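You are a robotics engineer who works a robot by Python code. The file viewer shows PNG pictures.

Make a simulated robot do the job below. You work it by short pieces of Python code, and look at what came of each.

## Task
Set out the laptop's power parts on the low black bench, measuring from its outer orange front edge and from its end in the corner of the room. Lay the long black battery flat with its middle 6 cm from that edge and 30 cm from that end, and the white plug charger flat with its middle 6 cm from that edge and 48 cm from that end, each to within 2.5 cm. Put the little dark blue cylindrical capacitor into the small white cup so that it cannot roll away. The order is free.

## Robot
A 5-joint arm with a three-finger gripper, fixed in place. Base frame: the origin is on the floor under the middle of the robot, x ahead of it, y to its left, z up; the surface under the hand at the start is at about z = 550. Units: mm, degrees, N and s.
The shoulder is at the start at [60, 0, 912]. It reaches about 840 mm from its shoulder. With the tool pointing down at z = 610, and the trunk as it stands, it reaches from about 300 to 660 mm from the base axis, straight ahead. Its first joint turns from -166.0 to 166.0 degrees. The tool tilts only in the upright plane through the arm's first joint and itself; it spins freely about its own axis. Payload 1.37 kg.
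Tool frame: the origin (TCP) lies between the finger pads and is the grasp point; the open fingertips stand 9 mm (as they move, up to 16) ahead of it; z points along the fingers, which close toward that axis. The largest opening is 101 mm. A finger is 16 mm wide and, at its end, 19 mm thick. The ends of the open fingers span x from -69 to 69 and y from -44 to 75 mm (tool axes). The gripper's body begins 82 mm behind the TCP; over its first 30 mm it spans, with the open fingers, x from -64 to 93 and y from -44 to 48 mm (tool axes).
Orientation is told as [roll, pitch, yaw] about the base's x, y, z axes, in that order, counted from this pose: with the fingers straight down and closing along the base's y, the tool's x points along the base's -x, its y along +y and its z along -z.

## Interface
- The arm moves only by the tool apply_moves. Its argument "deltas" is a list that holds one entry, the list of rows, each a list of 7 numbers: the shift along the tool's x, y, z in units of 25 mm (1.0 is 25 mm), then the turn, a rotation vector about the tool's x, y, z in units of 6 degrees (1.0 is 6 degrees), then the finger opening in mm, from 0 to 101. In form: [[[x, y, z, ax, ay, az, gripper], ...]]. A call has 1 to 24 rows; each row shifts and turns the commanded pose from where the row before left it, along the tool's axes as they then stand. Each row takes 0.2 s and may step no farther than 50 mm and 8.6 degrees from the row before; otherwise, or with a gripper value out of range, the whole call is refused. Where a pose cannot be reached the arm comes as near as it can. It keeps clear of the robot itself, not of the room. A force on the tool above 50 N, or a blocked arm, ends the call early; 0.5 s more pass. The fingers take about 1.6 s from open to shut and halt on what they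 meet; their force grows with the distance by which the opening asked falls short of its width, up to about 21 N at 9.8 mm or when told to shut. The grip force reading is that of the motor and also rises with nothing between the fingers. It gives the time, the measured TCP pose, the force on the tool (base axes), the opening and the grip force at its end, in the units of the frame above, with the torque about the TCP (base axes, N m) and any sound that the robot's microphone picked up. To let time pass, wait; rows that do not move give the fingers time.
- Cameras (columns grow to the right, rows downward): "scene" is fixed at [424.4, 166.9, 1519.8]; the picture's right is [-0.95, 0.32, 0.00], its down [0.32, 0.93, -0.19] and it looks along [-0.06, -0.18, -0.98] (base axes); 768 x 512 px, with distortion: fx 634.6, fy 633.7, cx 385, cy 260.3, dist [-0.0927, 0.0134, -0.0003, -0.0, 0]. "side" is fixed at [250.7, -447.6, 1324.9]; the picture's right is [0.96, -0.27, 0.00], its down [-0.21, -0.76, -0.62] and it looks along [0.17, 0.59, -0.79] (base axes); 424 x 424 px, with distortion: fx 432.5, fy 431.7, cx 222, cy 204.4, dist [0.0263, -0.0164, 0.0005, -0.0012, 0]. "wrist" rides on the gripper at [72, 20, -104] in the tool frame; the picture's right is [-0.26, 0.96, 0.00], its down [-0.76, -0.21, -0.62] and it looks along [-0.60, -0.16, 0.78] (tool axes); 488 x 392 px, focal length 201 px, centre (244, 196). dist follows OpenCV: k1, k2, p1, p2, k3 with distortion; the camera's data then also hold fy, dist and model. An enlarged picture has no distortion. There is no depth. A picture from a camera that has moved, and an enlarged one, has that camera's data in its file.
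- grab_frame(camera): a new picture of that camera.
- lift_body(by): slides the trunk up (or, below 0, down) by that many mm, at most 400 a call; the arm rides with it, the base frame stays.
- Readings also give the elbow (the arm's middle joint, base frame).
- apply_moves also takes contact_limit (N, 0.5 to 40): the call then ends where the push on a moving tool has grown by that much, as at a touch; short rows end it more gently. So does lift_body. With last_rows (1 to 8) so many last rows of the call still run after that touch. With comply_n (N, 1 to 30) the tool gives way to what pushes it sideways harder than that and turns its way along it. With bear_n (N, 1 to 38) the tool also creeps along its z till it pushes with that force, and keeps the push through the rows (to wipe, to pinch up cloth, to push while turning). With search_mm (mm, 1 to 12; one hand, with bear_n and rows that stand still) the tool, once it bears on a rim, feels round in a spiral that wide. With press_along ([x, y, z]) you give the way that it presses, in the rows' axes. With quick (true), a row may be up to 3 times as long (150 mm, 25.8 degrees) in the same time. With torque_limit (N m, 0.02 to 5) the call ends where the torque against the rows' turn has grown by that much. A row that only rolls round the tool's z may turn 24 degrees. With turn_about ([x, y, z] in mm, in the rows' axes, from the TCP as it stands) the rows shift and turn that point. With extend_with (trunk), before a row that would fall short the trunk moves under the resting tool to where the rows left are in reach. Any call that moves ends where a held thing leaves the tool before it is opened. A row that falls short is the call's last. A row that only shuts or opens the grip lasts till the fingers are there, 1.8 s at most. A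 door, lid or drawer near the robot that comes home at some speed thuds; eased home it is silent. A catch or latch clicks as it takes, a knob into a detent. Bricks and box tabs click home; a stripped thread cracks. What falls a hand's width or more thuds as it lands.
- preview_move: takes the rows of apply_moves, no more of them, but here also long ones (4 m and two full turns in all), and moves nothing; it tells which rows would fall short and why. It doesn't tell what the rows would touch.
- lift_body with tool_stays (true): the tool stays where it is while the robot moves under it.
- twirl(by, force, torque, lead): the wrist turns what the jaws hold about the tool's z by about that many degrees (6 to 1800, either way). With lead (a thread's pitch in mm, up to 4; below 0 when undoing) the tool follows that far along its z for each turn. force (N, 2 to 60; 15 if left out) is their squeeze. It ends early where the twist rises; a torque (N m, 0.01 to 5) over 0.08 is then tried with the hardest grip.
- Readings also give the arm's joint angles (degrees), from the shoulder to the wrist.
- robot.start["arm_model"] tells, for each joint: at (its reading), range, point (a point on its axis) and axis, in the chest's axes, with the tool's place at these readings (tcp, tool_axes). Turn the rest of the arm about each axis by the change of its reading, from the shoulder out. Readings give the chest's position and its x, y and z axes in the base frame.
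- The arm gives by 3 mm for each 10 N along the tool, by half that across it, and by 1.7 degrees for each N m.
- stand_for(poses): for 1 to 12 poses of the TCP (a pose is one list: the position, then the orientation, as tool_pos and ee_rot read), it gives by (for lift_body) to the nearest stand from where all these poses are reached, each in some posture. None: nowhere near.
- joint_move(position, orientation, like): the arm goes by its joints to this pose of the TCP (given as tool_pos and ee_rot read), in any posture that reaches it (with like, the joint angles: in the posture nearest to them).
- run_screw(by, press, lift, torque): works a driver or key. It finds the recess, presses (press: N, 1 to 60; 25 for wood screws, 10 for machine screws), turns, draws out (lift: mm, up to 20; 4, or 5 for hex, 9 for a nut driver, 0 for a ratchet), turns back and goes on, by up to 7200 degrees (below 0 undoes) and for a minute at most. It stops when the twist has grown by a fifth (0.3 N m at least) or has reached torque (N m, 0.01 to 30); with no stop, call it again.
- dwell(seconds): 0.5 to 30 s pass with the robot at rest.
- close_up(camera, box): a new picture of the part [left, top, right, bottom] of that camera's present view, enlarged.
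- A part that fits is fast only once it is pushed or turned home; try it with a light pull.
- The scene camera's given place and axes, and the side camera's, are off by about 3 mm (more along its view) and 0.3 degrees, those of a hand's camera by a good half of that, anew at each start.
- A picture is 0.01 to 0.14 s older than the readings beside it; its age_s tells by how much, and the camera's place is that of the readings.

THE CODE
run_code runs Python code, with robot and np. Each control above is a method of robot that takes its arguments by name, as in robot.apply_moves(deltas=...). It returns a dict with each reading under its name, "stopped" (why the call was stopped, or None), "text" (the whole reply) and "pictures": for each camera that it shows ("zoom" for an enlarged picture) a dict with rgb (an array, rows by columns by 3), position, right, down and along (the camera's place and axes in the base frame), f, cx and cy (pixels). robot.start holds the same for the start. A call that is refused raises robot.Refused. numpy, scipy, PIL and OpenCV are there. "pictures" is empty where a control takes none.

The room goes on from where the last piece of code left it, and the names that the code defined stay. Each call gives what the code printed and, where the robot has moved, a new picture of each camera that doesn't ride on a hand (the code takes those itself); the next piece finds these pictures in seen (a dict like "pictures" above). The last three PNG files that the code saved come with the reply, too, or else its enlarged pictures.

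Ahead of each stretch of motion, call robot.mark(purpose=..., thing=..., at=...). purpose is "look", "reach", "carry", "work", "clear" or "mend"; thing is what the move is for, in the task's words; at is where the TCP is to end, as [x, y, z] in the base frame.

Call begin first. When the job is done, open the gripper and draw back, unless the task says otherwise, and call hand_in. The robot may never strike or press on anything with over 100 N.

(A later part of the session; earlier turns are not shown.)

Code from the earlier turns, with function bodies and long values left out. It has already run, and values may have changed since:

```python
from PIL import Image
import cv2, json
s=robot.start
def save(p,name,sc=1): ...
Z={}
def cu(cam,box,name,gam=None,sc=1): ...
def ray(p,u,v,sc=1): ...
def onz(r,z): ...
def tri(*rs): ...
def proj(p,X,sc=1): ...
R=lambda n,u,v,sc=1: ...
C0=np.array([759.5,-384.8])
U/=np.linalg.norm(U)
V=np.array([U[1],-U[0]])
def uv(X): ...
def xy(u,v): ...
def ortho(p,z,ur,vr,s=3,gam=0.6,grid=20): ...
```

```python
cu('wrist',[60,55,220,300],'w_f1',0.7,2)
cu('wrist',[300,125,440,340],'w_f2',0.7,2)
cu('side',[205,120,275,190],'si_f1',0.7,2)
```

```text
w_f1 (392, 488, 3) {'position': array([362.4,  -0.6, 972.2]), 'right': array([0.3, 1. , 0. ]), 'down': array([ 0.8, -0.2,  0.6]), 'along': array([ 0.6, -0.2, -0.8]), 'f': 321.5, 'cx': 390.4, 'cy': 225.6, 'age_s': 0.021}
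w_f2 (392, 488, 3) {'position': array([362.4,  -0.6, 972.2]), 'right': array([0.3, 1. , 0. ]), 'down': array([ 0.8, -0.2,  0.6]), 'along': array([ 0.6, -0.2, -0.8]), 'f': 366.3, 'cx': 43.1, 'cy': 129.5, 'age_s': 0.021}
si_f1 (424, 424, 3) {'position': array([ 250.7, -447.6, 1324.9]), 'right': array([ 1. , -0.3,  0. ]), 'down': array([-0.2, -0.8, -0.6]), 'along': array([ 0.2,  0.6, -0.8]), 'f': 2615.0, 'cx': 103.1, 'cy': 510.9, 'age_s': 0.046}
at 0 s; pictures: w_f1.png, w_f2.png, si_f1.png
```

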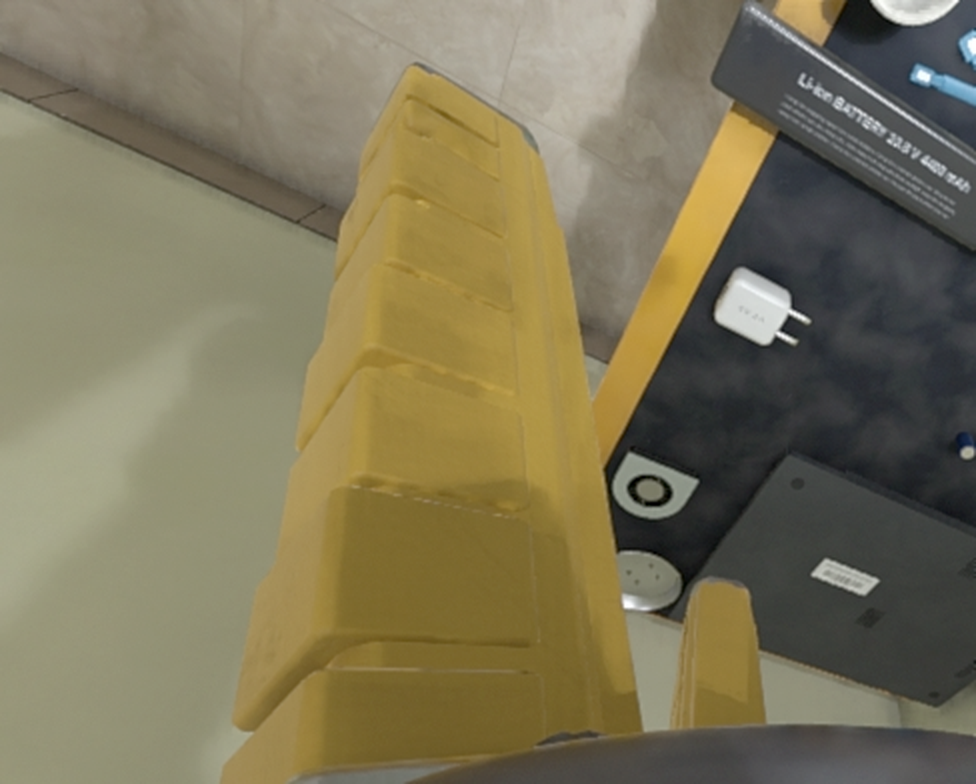

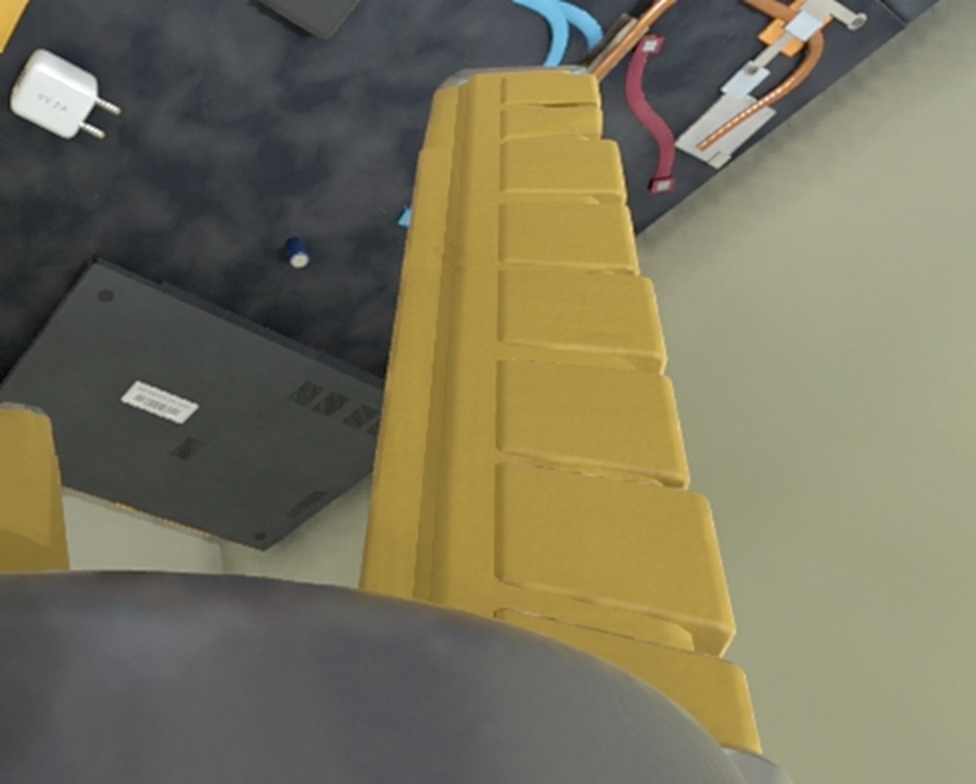

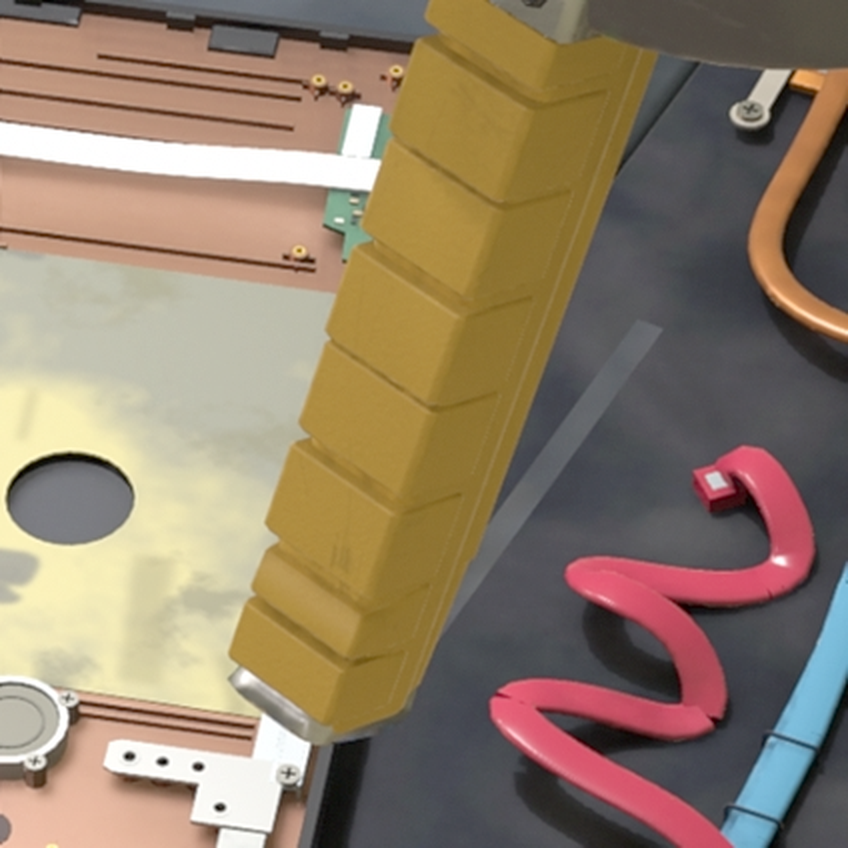

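```python
from scipy.spatial.transform import Rotation as Rot, Slerp
R0=np.diag([-1.,1,-1])
def Rm(rpy): return Rot.from_euler('xyz',rpy,degrees=True).as_matrix()@R0
def rpy(Rmat): return Rot.from_matrix(Rmat@R0.T).as_euler('xyz',degrees=True)
st={'p':np.array(s['tool_pos']),'R':Rm(s['ee_rot']),'g':101.}
def curve(pts,rad):
    pts=[np.array(p,float) for p in pts]; out=[pts[0]]
    for i in range(1,len(pts)-1):
        a,b,c=pts[i-1:i+2]; la=np.linalg.norm(b-a); lc=np.linalg.norm(c-b)
        r_=rad[i-1] if hasattr(rad,'__len__') else rad
        p0=b+(a-b)/la*min(r_,la*(1 if i==1 else .5)); p2=b+(c-b)/lc*min(r_,lc*(1 if i==len(pts)-2 else .5))
        for t in np.linspace(0,1,20): out.append((1-t)**2*p0+2*t*(1-t)*b+t*t*p2)
    out.append(pts[-1]); out=np.array(out)
    L=np.r_[0,np.cumsum(np.linalg.norm(np.diff(out,axis=0),axis=1))]
    return out,L
def plan(way,R1=None,g=None,vmax=36,acc=10,rad=35,rspan=(0,1),gspan=(0,1)):
    P,L=curve([st['p']]+list(way),rad); R1=st['R'] if R1 is None else R1; g=st['g'] if g is None else g
    sl=Slerp([0,1],Rot.from_matrix([st['R'],R1]))
    for n in range(1,60):
        k=np.arange(n); w=np.minimum(vmax,acc*(np.minimum(k,n-1-k)+.5))
        if w.sum()<L[-1]: continue
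        f=np.cumsum(w)/w.sum()
        ps=np.array([np.interp(f*L[-1],L,P[:,j]) for j in range(3)]).T
        Rs=sl(np.clip((f-rspan[0])/(rspan[1]-rspan[0]),0,1)).as_matrix()
        gs=st['g']+(g-st['g'])*np.clip((f-gspan[0])/(gspan[1]-gspan[0]),0,1)
        rows=[];p=st['p'];Rc=st['R']
        for q,Rn,gg in zip(ps,Rs,gs):
            rows.append([float(x) for x in np.r_[Rc.T@(q-p)/25,Rot.from_matrix(Rc.T@Rn).as_rotvec(degrees=True)/6,gg]]);p=q;Rc=Rn
        if max(np.linalg.norm(r[3:6]) for r in rows)*6<8: return rows
def run(rows,**kw):
    r=robot.apply_moves(deltas=[rows],**kw)
    st['p']=np.array(r['tool_pos']);st['R']=Rm(r['ee_rot']);st['g']=rows[-1][6]
    print(len(rows),'rows;',r['text']); return r
def grip(g,n=1): return run([[0,0,0,0,0,0,float(g)]]*n)
def P3(u,v,z): return np.r_[xy(u,v),z]
R45=Rm([0,0,45])
rows=plan([P3(484,82,700),P3(484,82,640)],R45,86,rspan=(0,.85),gspan=(0,.5))
print(len(rows),robot.preview_move(deltas=[rows])['text'])
def Rtilt(X,t,yaw):
    az=np.arctan2(X[1]-0.7,X[0]-60.5); ax=np.array([np.sin(az),-np.cos(az),0])
    return Rot.from_rotvec(ax*np.radians(t)).as_matrix()@Rm([0,0,yaw])
for t in (0,10,12,14,16,18):
    Rt=Rtilt([709,57],t,35); X=np.array([709,57,563])-15*Rt[:,2]
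    print(t,X,rpy(Rt),robot.stand_for(poses=[list(X)+list(rpy(Rt))])['text'])
print(robot.stand_for(poses=[list(P3(284,47,z))+[0,0,45] for z in (571,650)]+[[383,58,620,0,0,45]])['text'])
```

```text
11 every row is in reach
0 [709.  57. 578.] [ 0.  0. 35.] by: None
10 [706.4  56.8 577.8] [-5.  -8.6 35.4] by: None
12 [705.9  56.7 577.7] [ -6.1 -10.4  35.6] by: None
14 [705.4  56.7 577.6] [ -7.1 -12.1  35.8] by: None
16 [704.9  56.6 577.4] [ -8.2 -13.8  36. ] by: None
18 [704.4  56.6 577.3] [ -9.2 -15.5  36.3] by: -100.0
by: 0.0
at 0 s; pictures: scene, side
```

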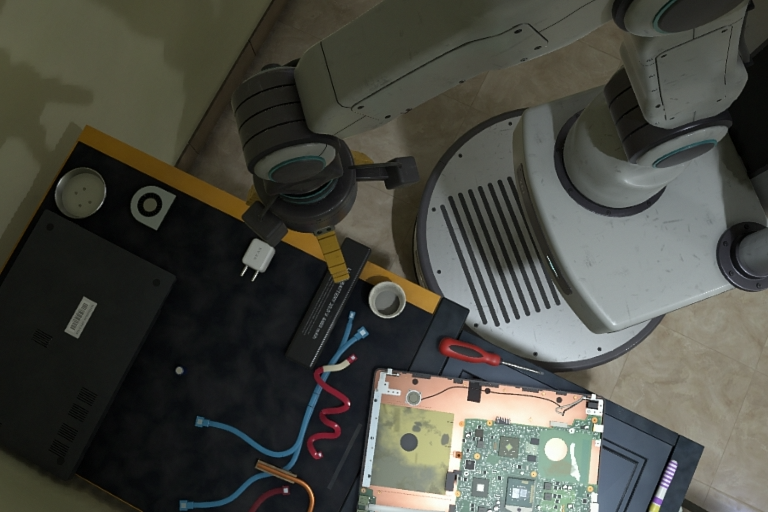

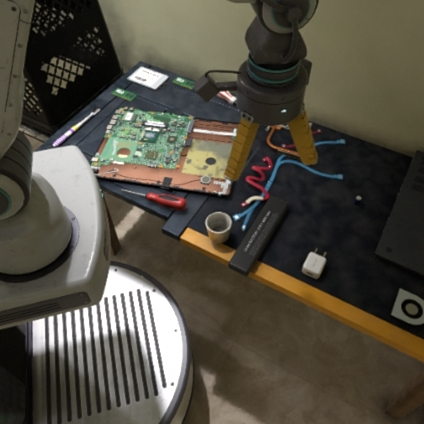

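```python
robot.mark(purpose='reach',thing='long black battery',at=[float(x) for x in P3(485,70,571)])
rows=plan([P3(484,80,700),P3(484,80,635)],R45,86,rspan=(0,.85),gspan=(0,.5))
r=run(rows)
w1=robot.grab_frame(camera='wrist')['pictures']['wrist']; Z['w1']=w1
save(w1,'w1.png',2)
cu('wrist',[220,20,440,200],'w1z',0.6,2)
```

```text
11 rows; time: 2.6
tool_pos: [474.5, 15.5, 635.7]
ee_rot: [0.3, 0.2, 45.1]
contact_force: [0.6, 0.3, -0.1]
torque: [0.03, 0.02, 0.03]
finger_gap: 84.6
gripper_force: 1.0
joint angles: [-2.0, 50.5, 0.0, 107.0, 0.0, 22.8, -43.1]
elbow: [344.9, 11.7, 1100.5]
joints allow a turn about the tool's z of: [210.0, -120.0]
trunk travel left (down, up): [-311.0, 279.0]
chest position: [0.8, 1.3, 912.5]
chest axes: [[1.0, 0.0, -0.0002], [0.0, 1.0, -0.0008], [0.0002, 0.0008, 1.0]]
w1z (392, 488, 3) {'position': array([410.5, -21.6, 741.7]), 'right': array([-0.5,  0.9,  0. ]), 'down': array([0.7, 0.4, 0.6]), 'along': array([ 0.5,  0.3, -0.8]), 'f': 437.6, 'cx': 56.7, 'cy': 383.3, 'age_s': 0.026}
at 3 s; pictures: scene, side, w1.png, w1z.png
```

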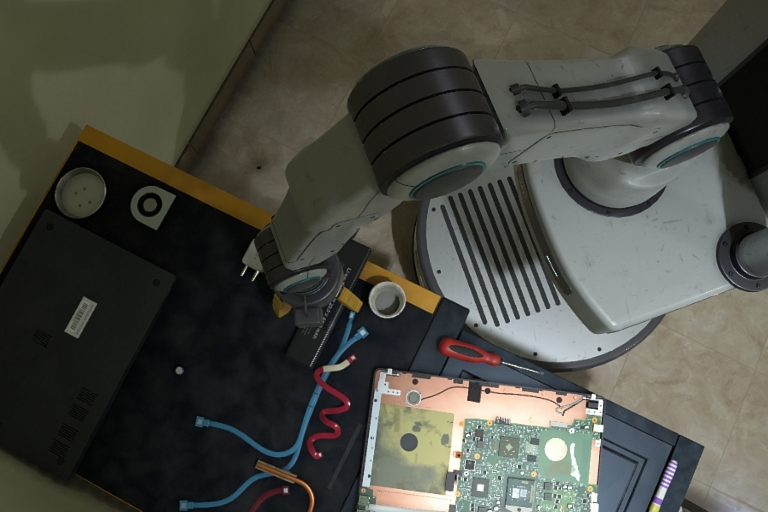

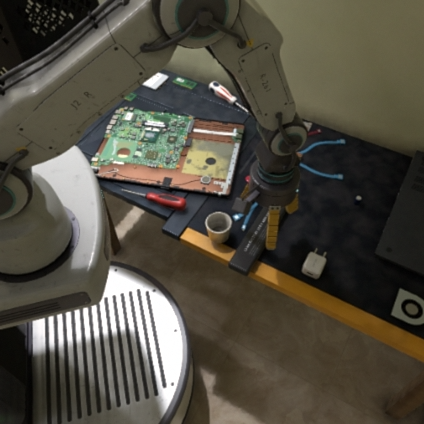

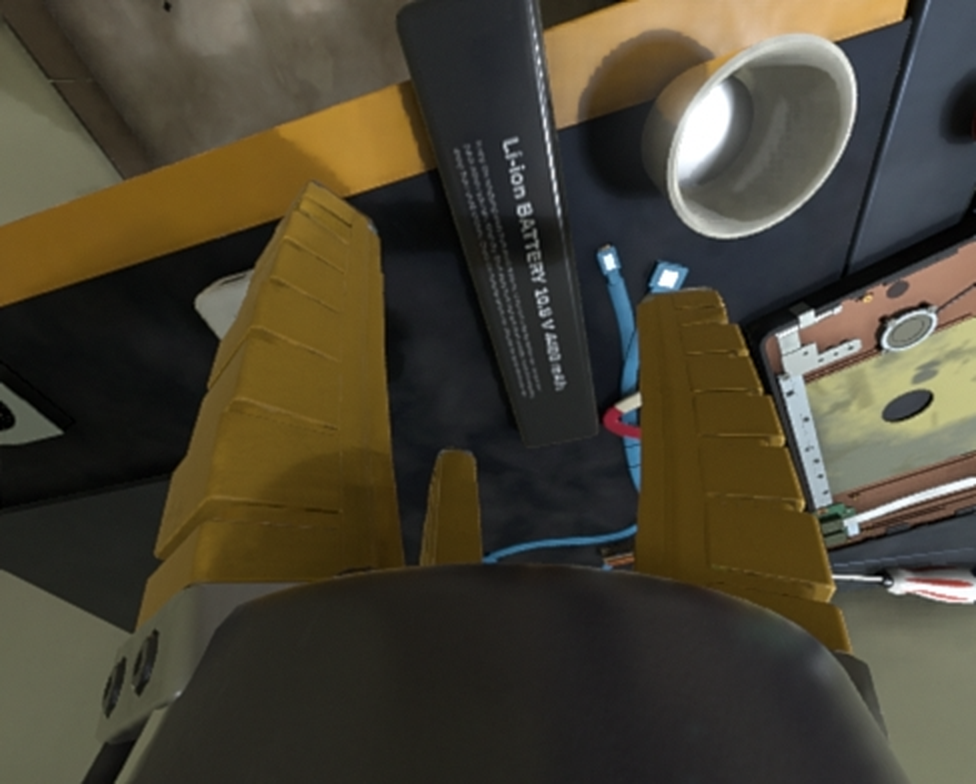

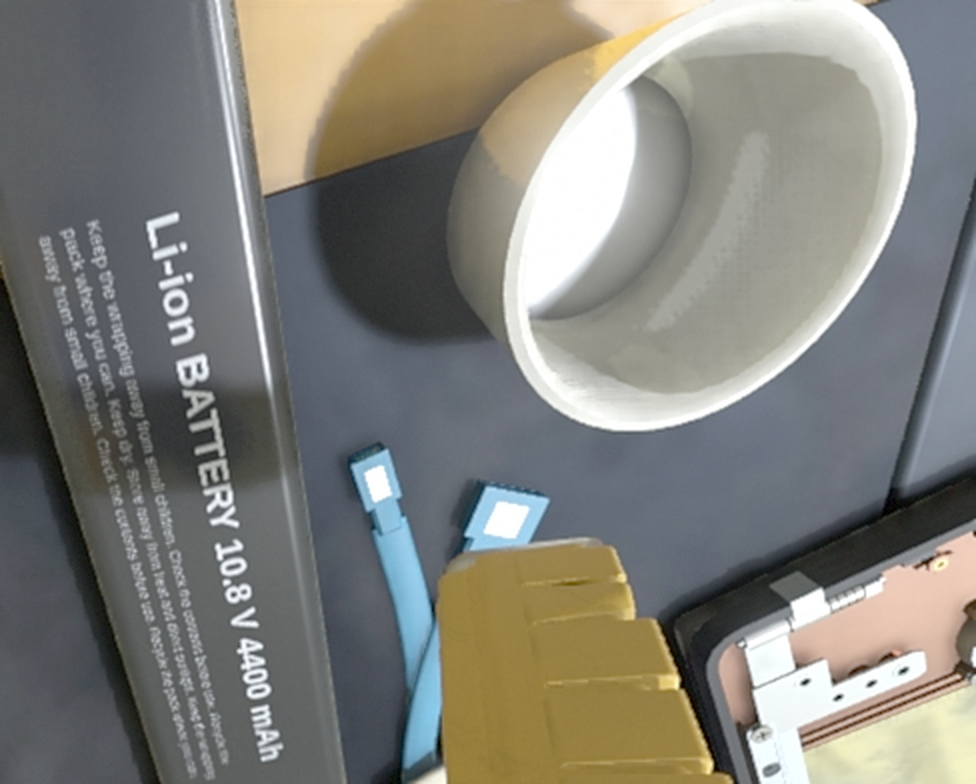

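```python
def show(n,*rs):
    x,e=tri(*rs); print(n,x,uv(x),e)
F={'conn1':[R('sc_bat',422,303),R('si_bat',415,321,2),R('w_bat',537,411,2),R('w1z',376,483,2)],
'conn2':[R('sc_bat',457,358),R('si_bat',358,246,2),R('w_bat',627,356,2),R('w1z',506,520,2)],
'h':[R('sc_bat',304,375),R('si_bat',612,203,2),R('w_bat',612,609,2),R('w1z',268,754,2)],
'L':[R('sc_bat',413,157),R('si_bat',428,506,2),R('w_bat',324,421,2),R('w1z',160,222,2)]}
for k,f in F.items():
    show(k,*f); show('   si+w1',f[1],f[3]); show('   sc+w1',f[0],f[3]); show('   w0+w1',f[2],f[3])
    z=tri(*f)[0][2]; print('   ',[uv(onz(q,z)) for q in f])
print(uv(st['p']))
Image.fromarray(ortho(w1,571,(420,640),(-30,210),4)).save('o1.png')
Image.fromarray(np.hstack([ortho(Z[k],599,(530,630),(0,100),4) for k in('w1','w_bat','sc_bat','si_bat')])).save('o2.png')
```

```text
conn1 [440.4  59.  562.1] [539.6  87.3] [1.1, 1.1, 2.2, 0.2]
   si+w1 [440.9  58.7 561.8] [539.   87.5] [0.5, 0.5]
   sc+w1 [440.3  58.1 563.6] [539.   86.6] [0.1, 0.1]
   w0+w1 [441.2  62.  554.6] [541.2  90.1] [0.5, 0.5]
    [array([538.7,  86.6]), array([538.5,  87.5]), array([541.7,  87.9]), array([539.4,  87.2])]
conn2 [432.9  88.6 561.5] [565.9 102.9] [0.7, 0.9, 1.6, 0.1]
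   si+w1 [432.9  86.8 563.7] [564.6 101.7] [0.4, 0.4]
   sc+w1 [433.   88.  562.4] [565.4 102.6] [0.0, 0.0]
   w0+w1 [433.   90.7 557.9] [567.2 104.5] [0.5, 0.5]
    [array([565.3, 102.5]), array([564.9, 103.1]), array([567.4, 103.1]), array([565.7, 103. ])]
h [503.1  74.4 574.3] [506.2 142.7] [1.0, 1.1, 1.7, 0.5]
   si+w1 [505.6  77.2 569.4] [506.4 146.4] [0.4, 0.4]
   sc+w1 [502.7  73.6 574.6] [506.  141.8] [0.3, 0.3]
   w0+w1 [504.6  76.7 569.7] [506.8 145.4] [0.5, 0.5]
    [array([505.6, 141.9]), array([505.3, 143.3]), array([507.8, 143.5]), array([506.3, 142. ])]
L [422.7  -6.6 574.2] [505.6  28.5] [1.7, 1.4, 1.7, 1.0]
   si+w1 [423.4  -5.7 571.4] [505.7  29.6] [0.9, 0.9]
   sc+w1 [422.1  -6.6 582.9] [506.   28.1] [0.4, 0.4]
   w0+w1 [422.8  -5.1 570. ] [506.6  29.6] [0.3, 0.3]
    [array([504.5,  27.1]), array([504.2,  28.4]), array([507. ,  29.4]), array([506.5,  28.9])]
[484.7  80.8]
at 3 s; pictures: o1.png, o2.png
```

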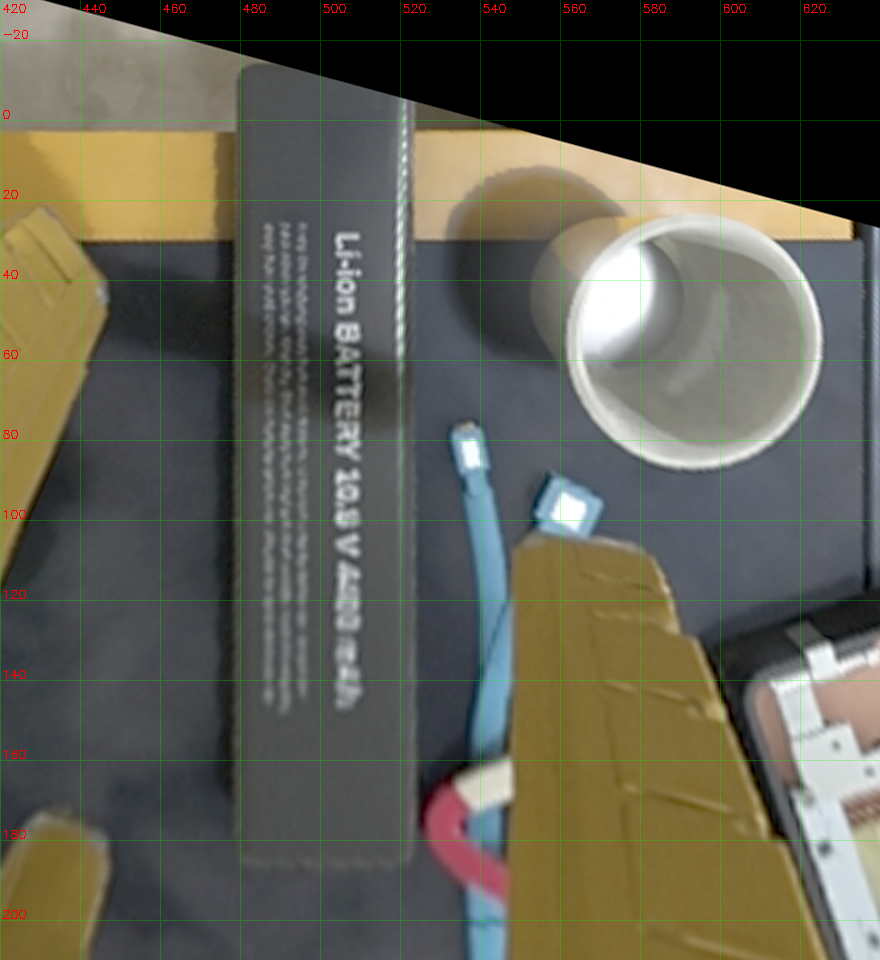

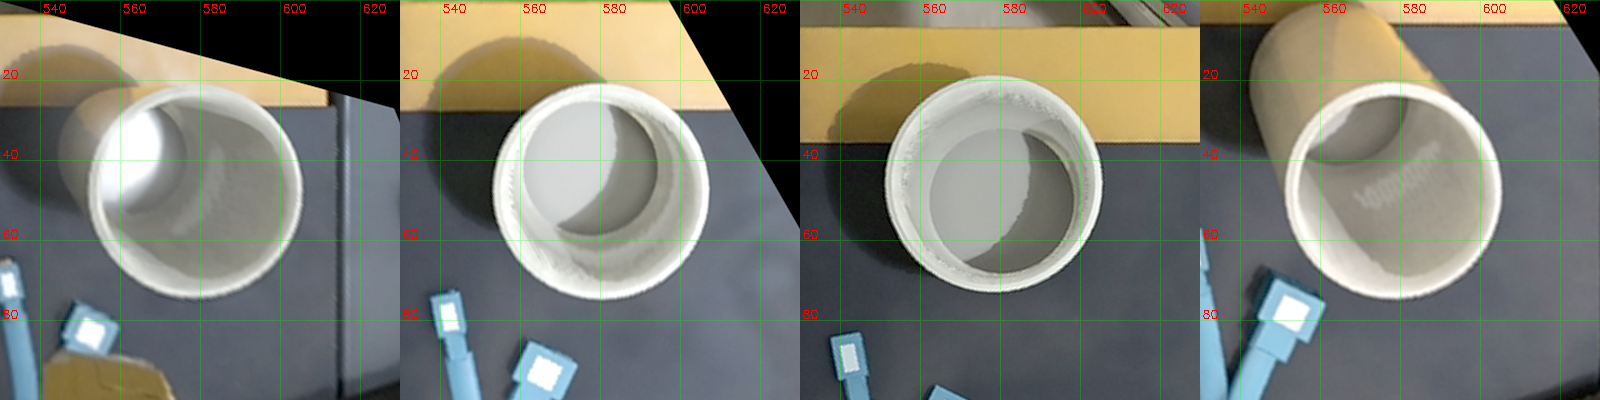

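```python
cmd={'p':P3(484,80,635),'R':R45}
def go(way,R1=None,g=None,kw={},**k):
    st['p'],st['R']=cmd['p'],cmd['R']
    rows=plan(way,R1,g,**k); Rt=cmd['R'] if R1 is None else R1
    r=run(rows,**kw)
    if r['stopped'] is None: cmd['p']=np.array(way[-1],float); cmd['R']=Rt
    else: cmd['p'],cmd['R']=st['p'],st['R']
    print('uv',uv(st['p']),'err',st['p']-np.array(way[-1])); return r
robot.mark(purpose='reach',thing='long black battery',at=[float(x) for x in P3(487,69,571)])
r=go([P3(486,74,605),P3(487,69,585),P3(487,69,571)],R45,86,vmax=14,acc=6,rad=10,kw=dict(contact_limit=5))
w=robot.grab_frame(camera='wrist')['pictures']['wrist']; save(w,'w2.png',2)
cu('side',[205,190,305,290],'si2',0.6,2)
```

```text
7 rows; time: 6.1
tool_pos: [464.9, 9.7, 575.5]
ee_rot: [0.2, 0.2, 45.1]
contact_force: [0.2, 0.4, -0.2]
torque: [-0.01, -0.01, 0.03]
finger_gap: 84.6
gripper_force: 2.0
joint angles: [-1.2, 58.9, 0.0, 106.9, 0.0, 14.3, -43.8]
elbow: [366.2, 10.0, 1054.0]
joints allow a turn about the tool's z of: [210.0, -120.0]
trunk travel left (down, up): [-311.0, 279.0]
chest position: [0.8, 1.3, 912.4]
chest axes: [[1.0, 0.0, -0.0002], [0.0, 1.0, -0.0007], [0.0002, 0.0007, 1.0]]
stopped in row 7: the force on the tool changed by as much as was asked; the commanded pose now lies on the row's line, as far along as the tool got
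uv [487.4  69.9] err [0.4 0.9 4.5]
si2 (424, 424, 3) {'position': array([ 250.7, -447.6, 1324.9]), 'right': array([ 1. , -0.3,  0. ]), 'down': array([-0.2, -0.8, -0.6]), 'along': array([ 0.2,  0.6, -0.8]), 'f': 1833.8, 'cx': 71.9, 'cy': 60.9, 'age_s': 0.082}
at 6 s; pictures: scene, side, w2.png, si2.png
```

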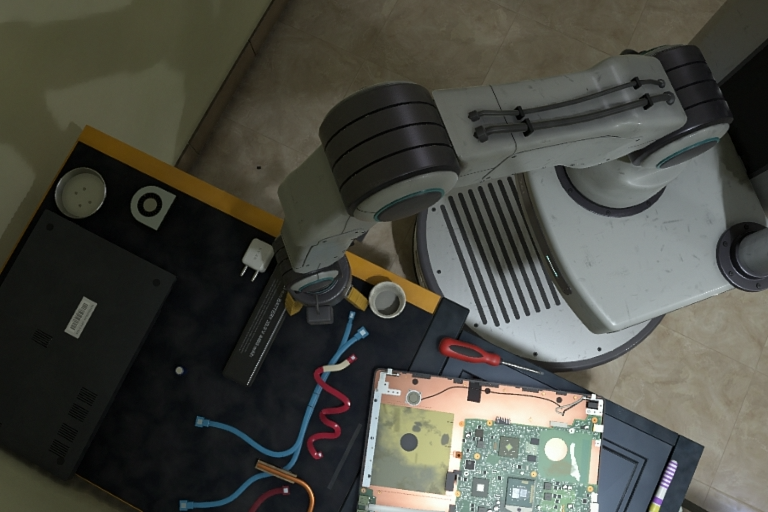

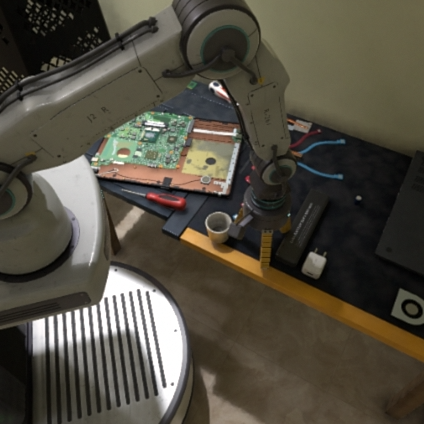

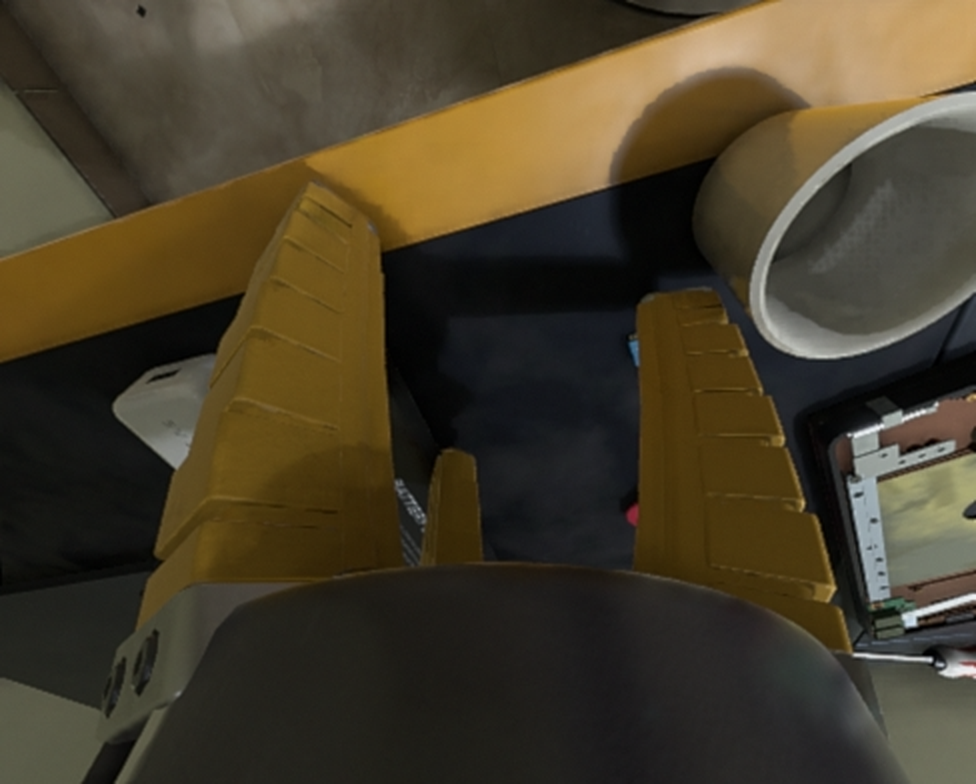

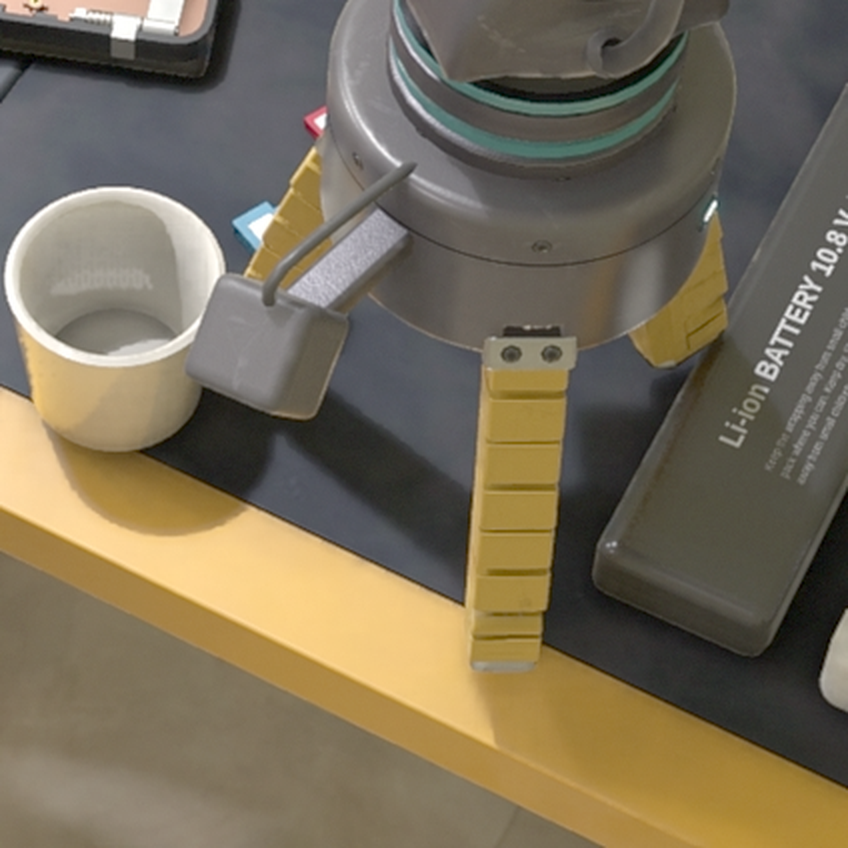

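```python
cu('scene',[190,225,380,400],'sc_b2',0.6)
cu('side',[255,185,355,285],'si_b2',0.6,2)
Image.fromarray(np.hstack([ortho(Z[k],571,(330,480),(0,280),4) for k in('sc_b2','si_b2')])).save('o2.png')
```

```text
sc_b2 (512, 768, 3) {'position': array([ 424.4,  166.9, 1519.8]), 'right': array([-0.9,  0.3,  0. ]), 'down': array([ 0.3,  0.9, -0.2]), 'along': array([-0.1, -0.2, -1. ]), 'f': 1831.0, 'cx': 676.2, 'cy': 102.8, 'age_s': 0.044}
si_b2 (424, 424, 3) {'position': array([ 250.7, -447.6, 1324.9]), 'right': array([ 1. , -0.3,  0. ]), 'down': array([-0.2, -0.8, -0.6]), 'along': array([ 0.2,  0.6, -0.8]), 'f': 1832.2, 'cx': -139.3, 'cy': 82.1, 'age_s': 0.082}
at 6 s; pictures: sc_b2.png, si_b2.png, o2.png
```

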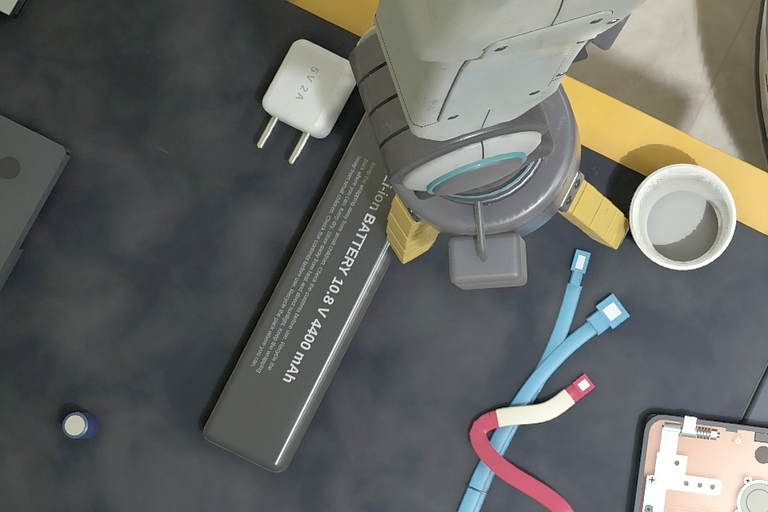

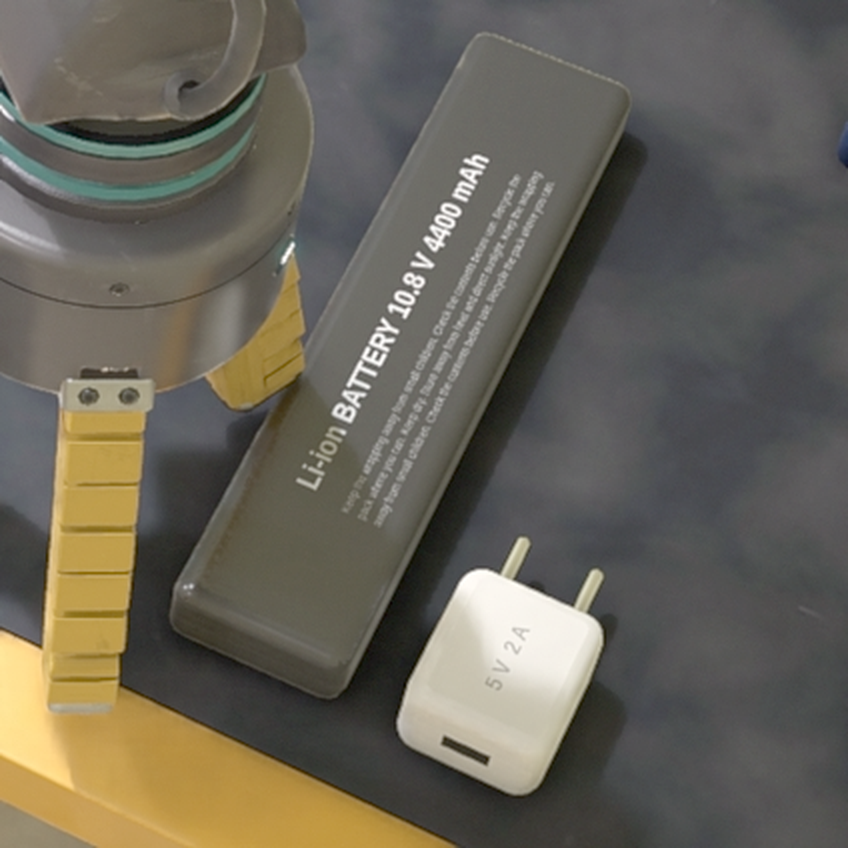

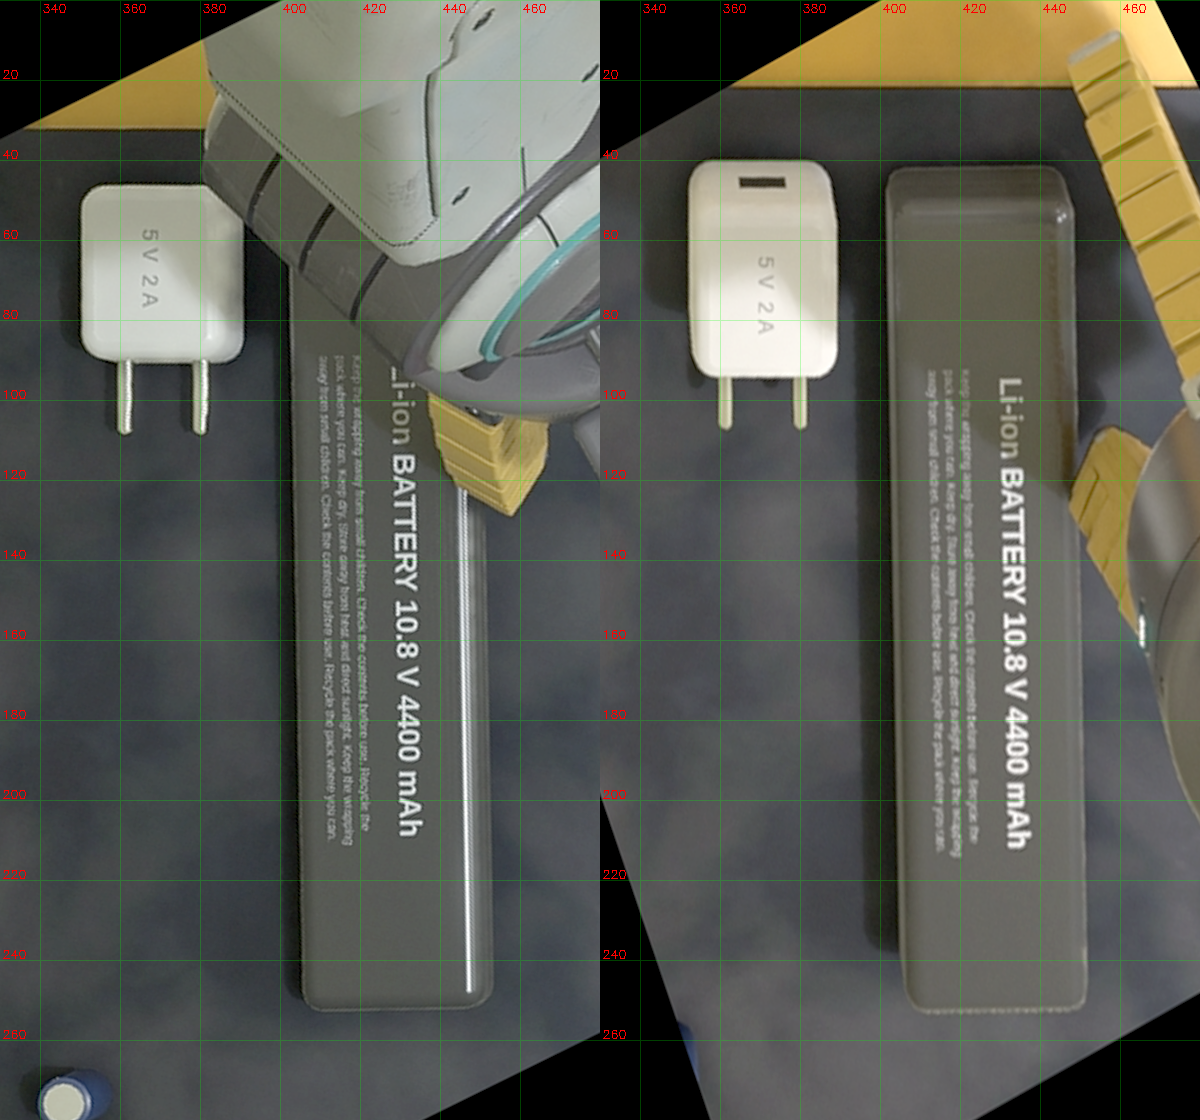

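```python
R46=Rm([0,0,46])
robot.mark(purpose='mend',thing='long black battery',at=[float(x) for x in P3(413.5,150.5,600)])
r=go([P3(489,70,612),P3(413.5,150.5,618),P3(413.5,150.5,600)],R46,92,vmax=28,acc=9,rad=20,gspan=(.3,.7),rspan=(.2,.9))
w=robot.grab_frame(camera='wrist')['pictures']['wrist']; save(w,'w3.png',2)
Image.fromarray(ortho(w,571,(330,500),(20,280),4)).save('o2.png')
```

```text
9 rows; time: 8.4
tool_pos: [573.6, 14.7, 600.2]
ee_rot: [-0.3, -0.2, 45.9]
contact_force: [-0.6, -1.2, 0.1]
torque: [0.01, 0.0, 0.0]
finger_gap: 89.4
gripper_force: 0.7
joint angles: [-1.5, 65.6, 0.0, 76.0, 0.0, 38.1, -44.4]
elbow: [383.9, 8.5, 1019.8]
joints allow a turn about the tool's z of: [210.0, -120.0]
trunk travel left (down, up): [-311.0, 279.0]
chest position: [0.6, 0.7, 911.2]
chest axes: [[1.0, 0.0, -0.0004], [0.0, 1.0, -0.0007], [0.0004, 0.0007, 1.0]]
uv [414.2 150.4] err [-0.5  0.4  0.2]
at 8 s; pictures: scene, side, w3.png, o2.png
```

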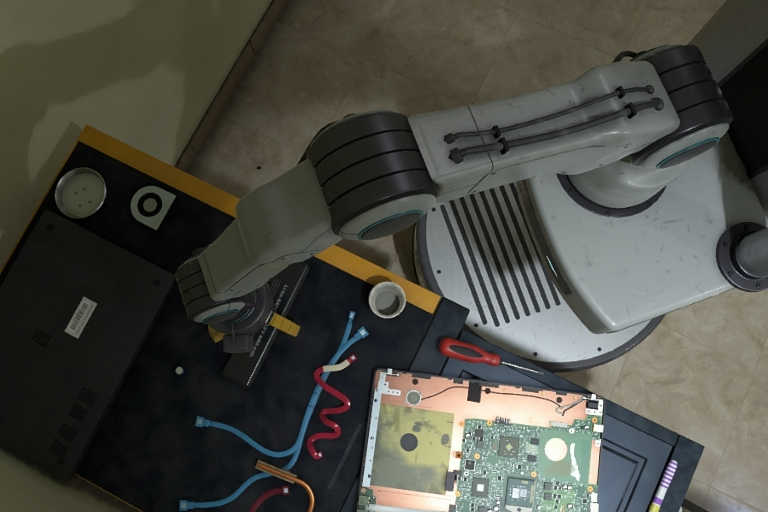

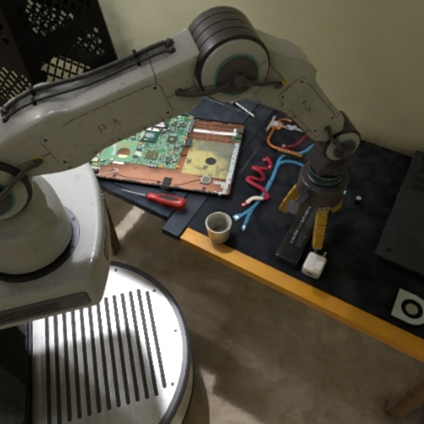

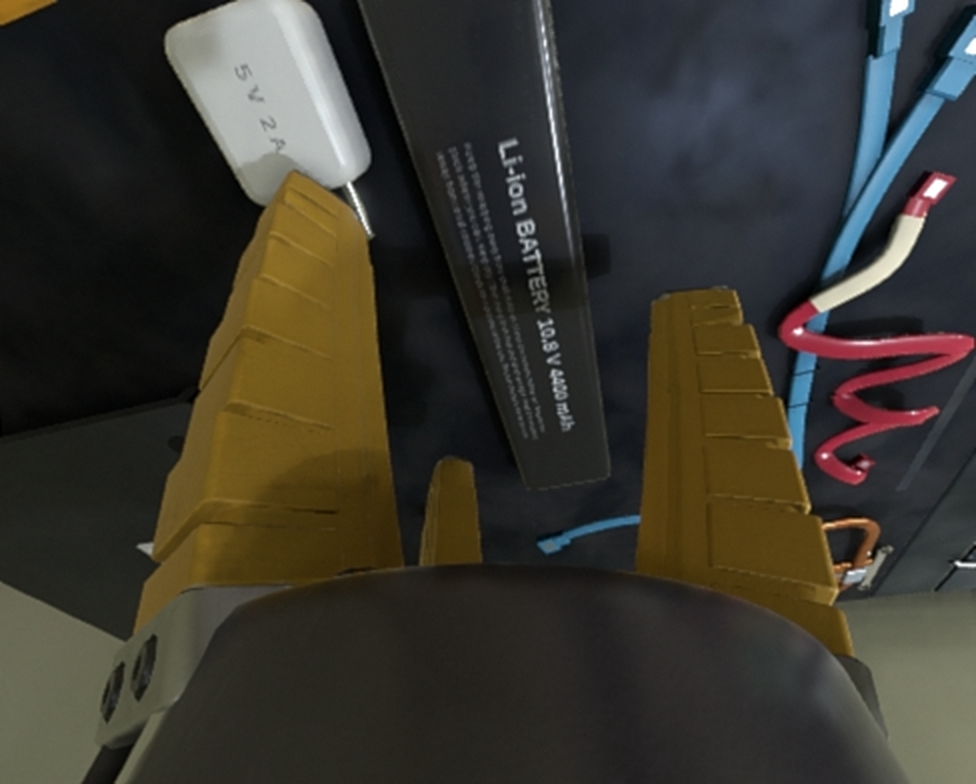

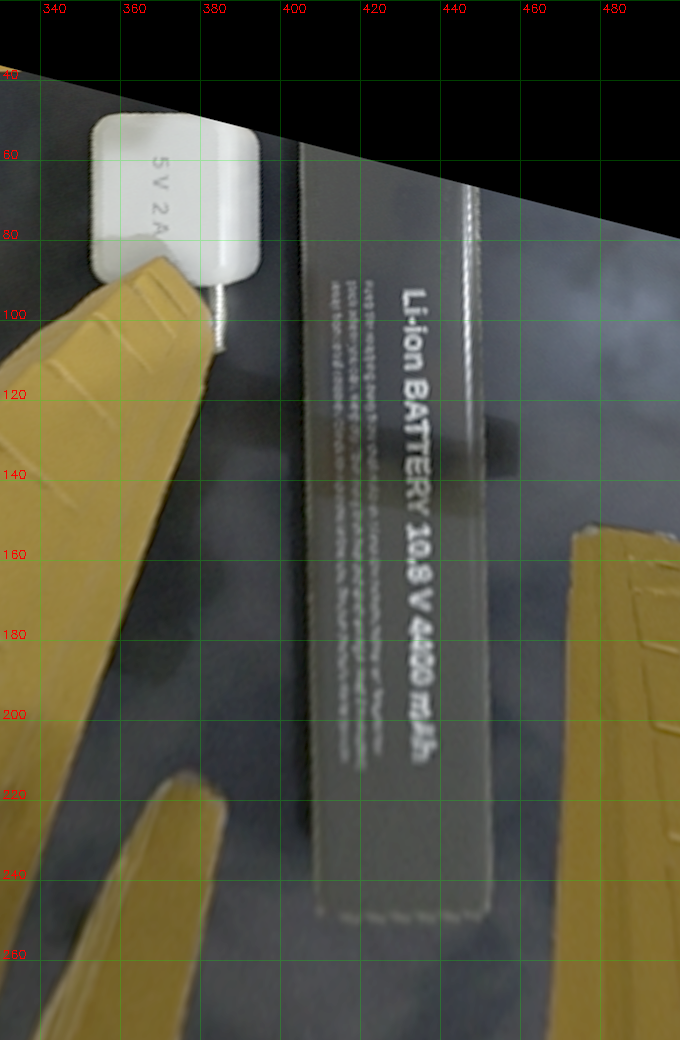

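```python
st['p'],st['R']=cmd['p'],cmd['R']
rows=plan([P3(415,170,625),P3(284.5,82,625),P3(284.5,82,566)],R45)
print(robot.preview_move(deltas=[rows])['text'])
print(robot.stand_for(poses=[list(P3(284.5,82,568))+[0,0,45]])['text'])
```

```text
every row is in reach
by: -100.0
at 8 s; pictures: scene, side
```

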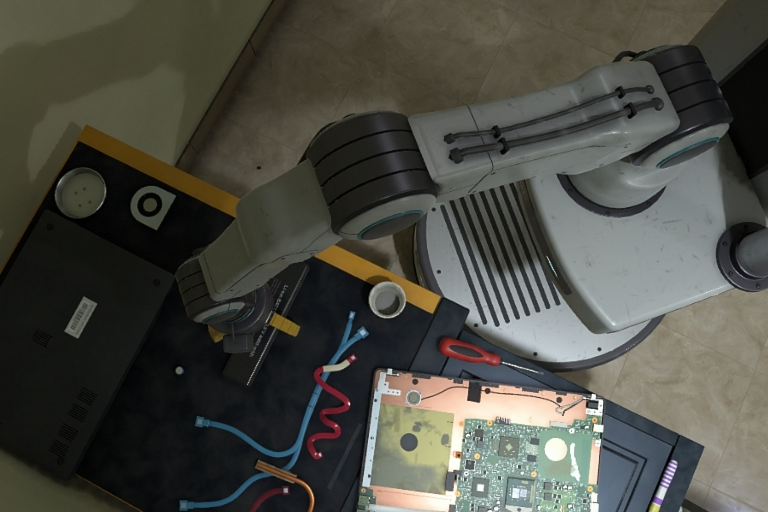

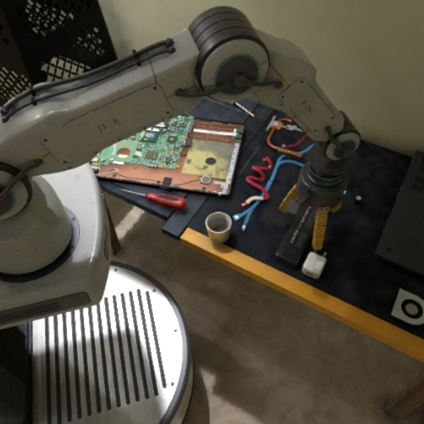

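```python
robot.mark(purpose='reach',thing='long black battery',at=[float(x) for x in P3(415,170,571)])
r=go([P3(415,170,592),P3(415,170,571)],R46,87,vmax=10,acc=6,rad=8,gspan=(0,.05),kw=dict(contact_limit=5))
w=robot.grab_frame(camera='wrist')['pictures']['wrist']; save(w,'w3.png',2)
cu('side',[260,185,360,285],'si2',0.6,2)
```

```text
6 rows; time: 11.0
tool_pos: [588.0, 27.4, 571.9]
ee_rot: [-0.3, -0.2, 45.9]
contact_force: [0.5, 0.7, 0.9]
torque: [-0.02, 0.0, 0.01]
finger_gap: 85.6
gripper_force: 1.2
joint angles: [-3.0, 71.4, 0.0, 68.8, 0.0, 39.4, -42.9]
elbow: [390.2, 18.0, 987.9]
joints allow a turn about the tool's z of: [210.0, -130.0]
trunk travel left (down, up): [-311.0, 279.0]
chest position: [0.6, 0.7, 911.2]
chest axes: [[1.0, 0.0, -0.0005], [0.0, 1.0, -0.0008], [0.0005, 0.0008, 1.0]]
uv [413.  169.6] err [ 1.1 -1.7  0.9]
si2 (424, 424, 3) {'position': array([ 250.7, -447.6, 1324.9]), 'right': array([ 1. , -0.3,  0. ]), 'down': array([-0.2, -0.8, -0.6]), 'along': array([ 0.2,  0.6, -0.8]), 'f': 1832.2, 'cx': -160.5, 'cy': 82.1, 'age_s': 0.053}
at 11 s; pictures: scene, side, w3.png, si2.png
```

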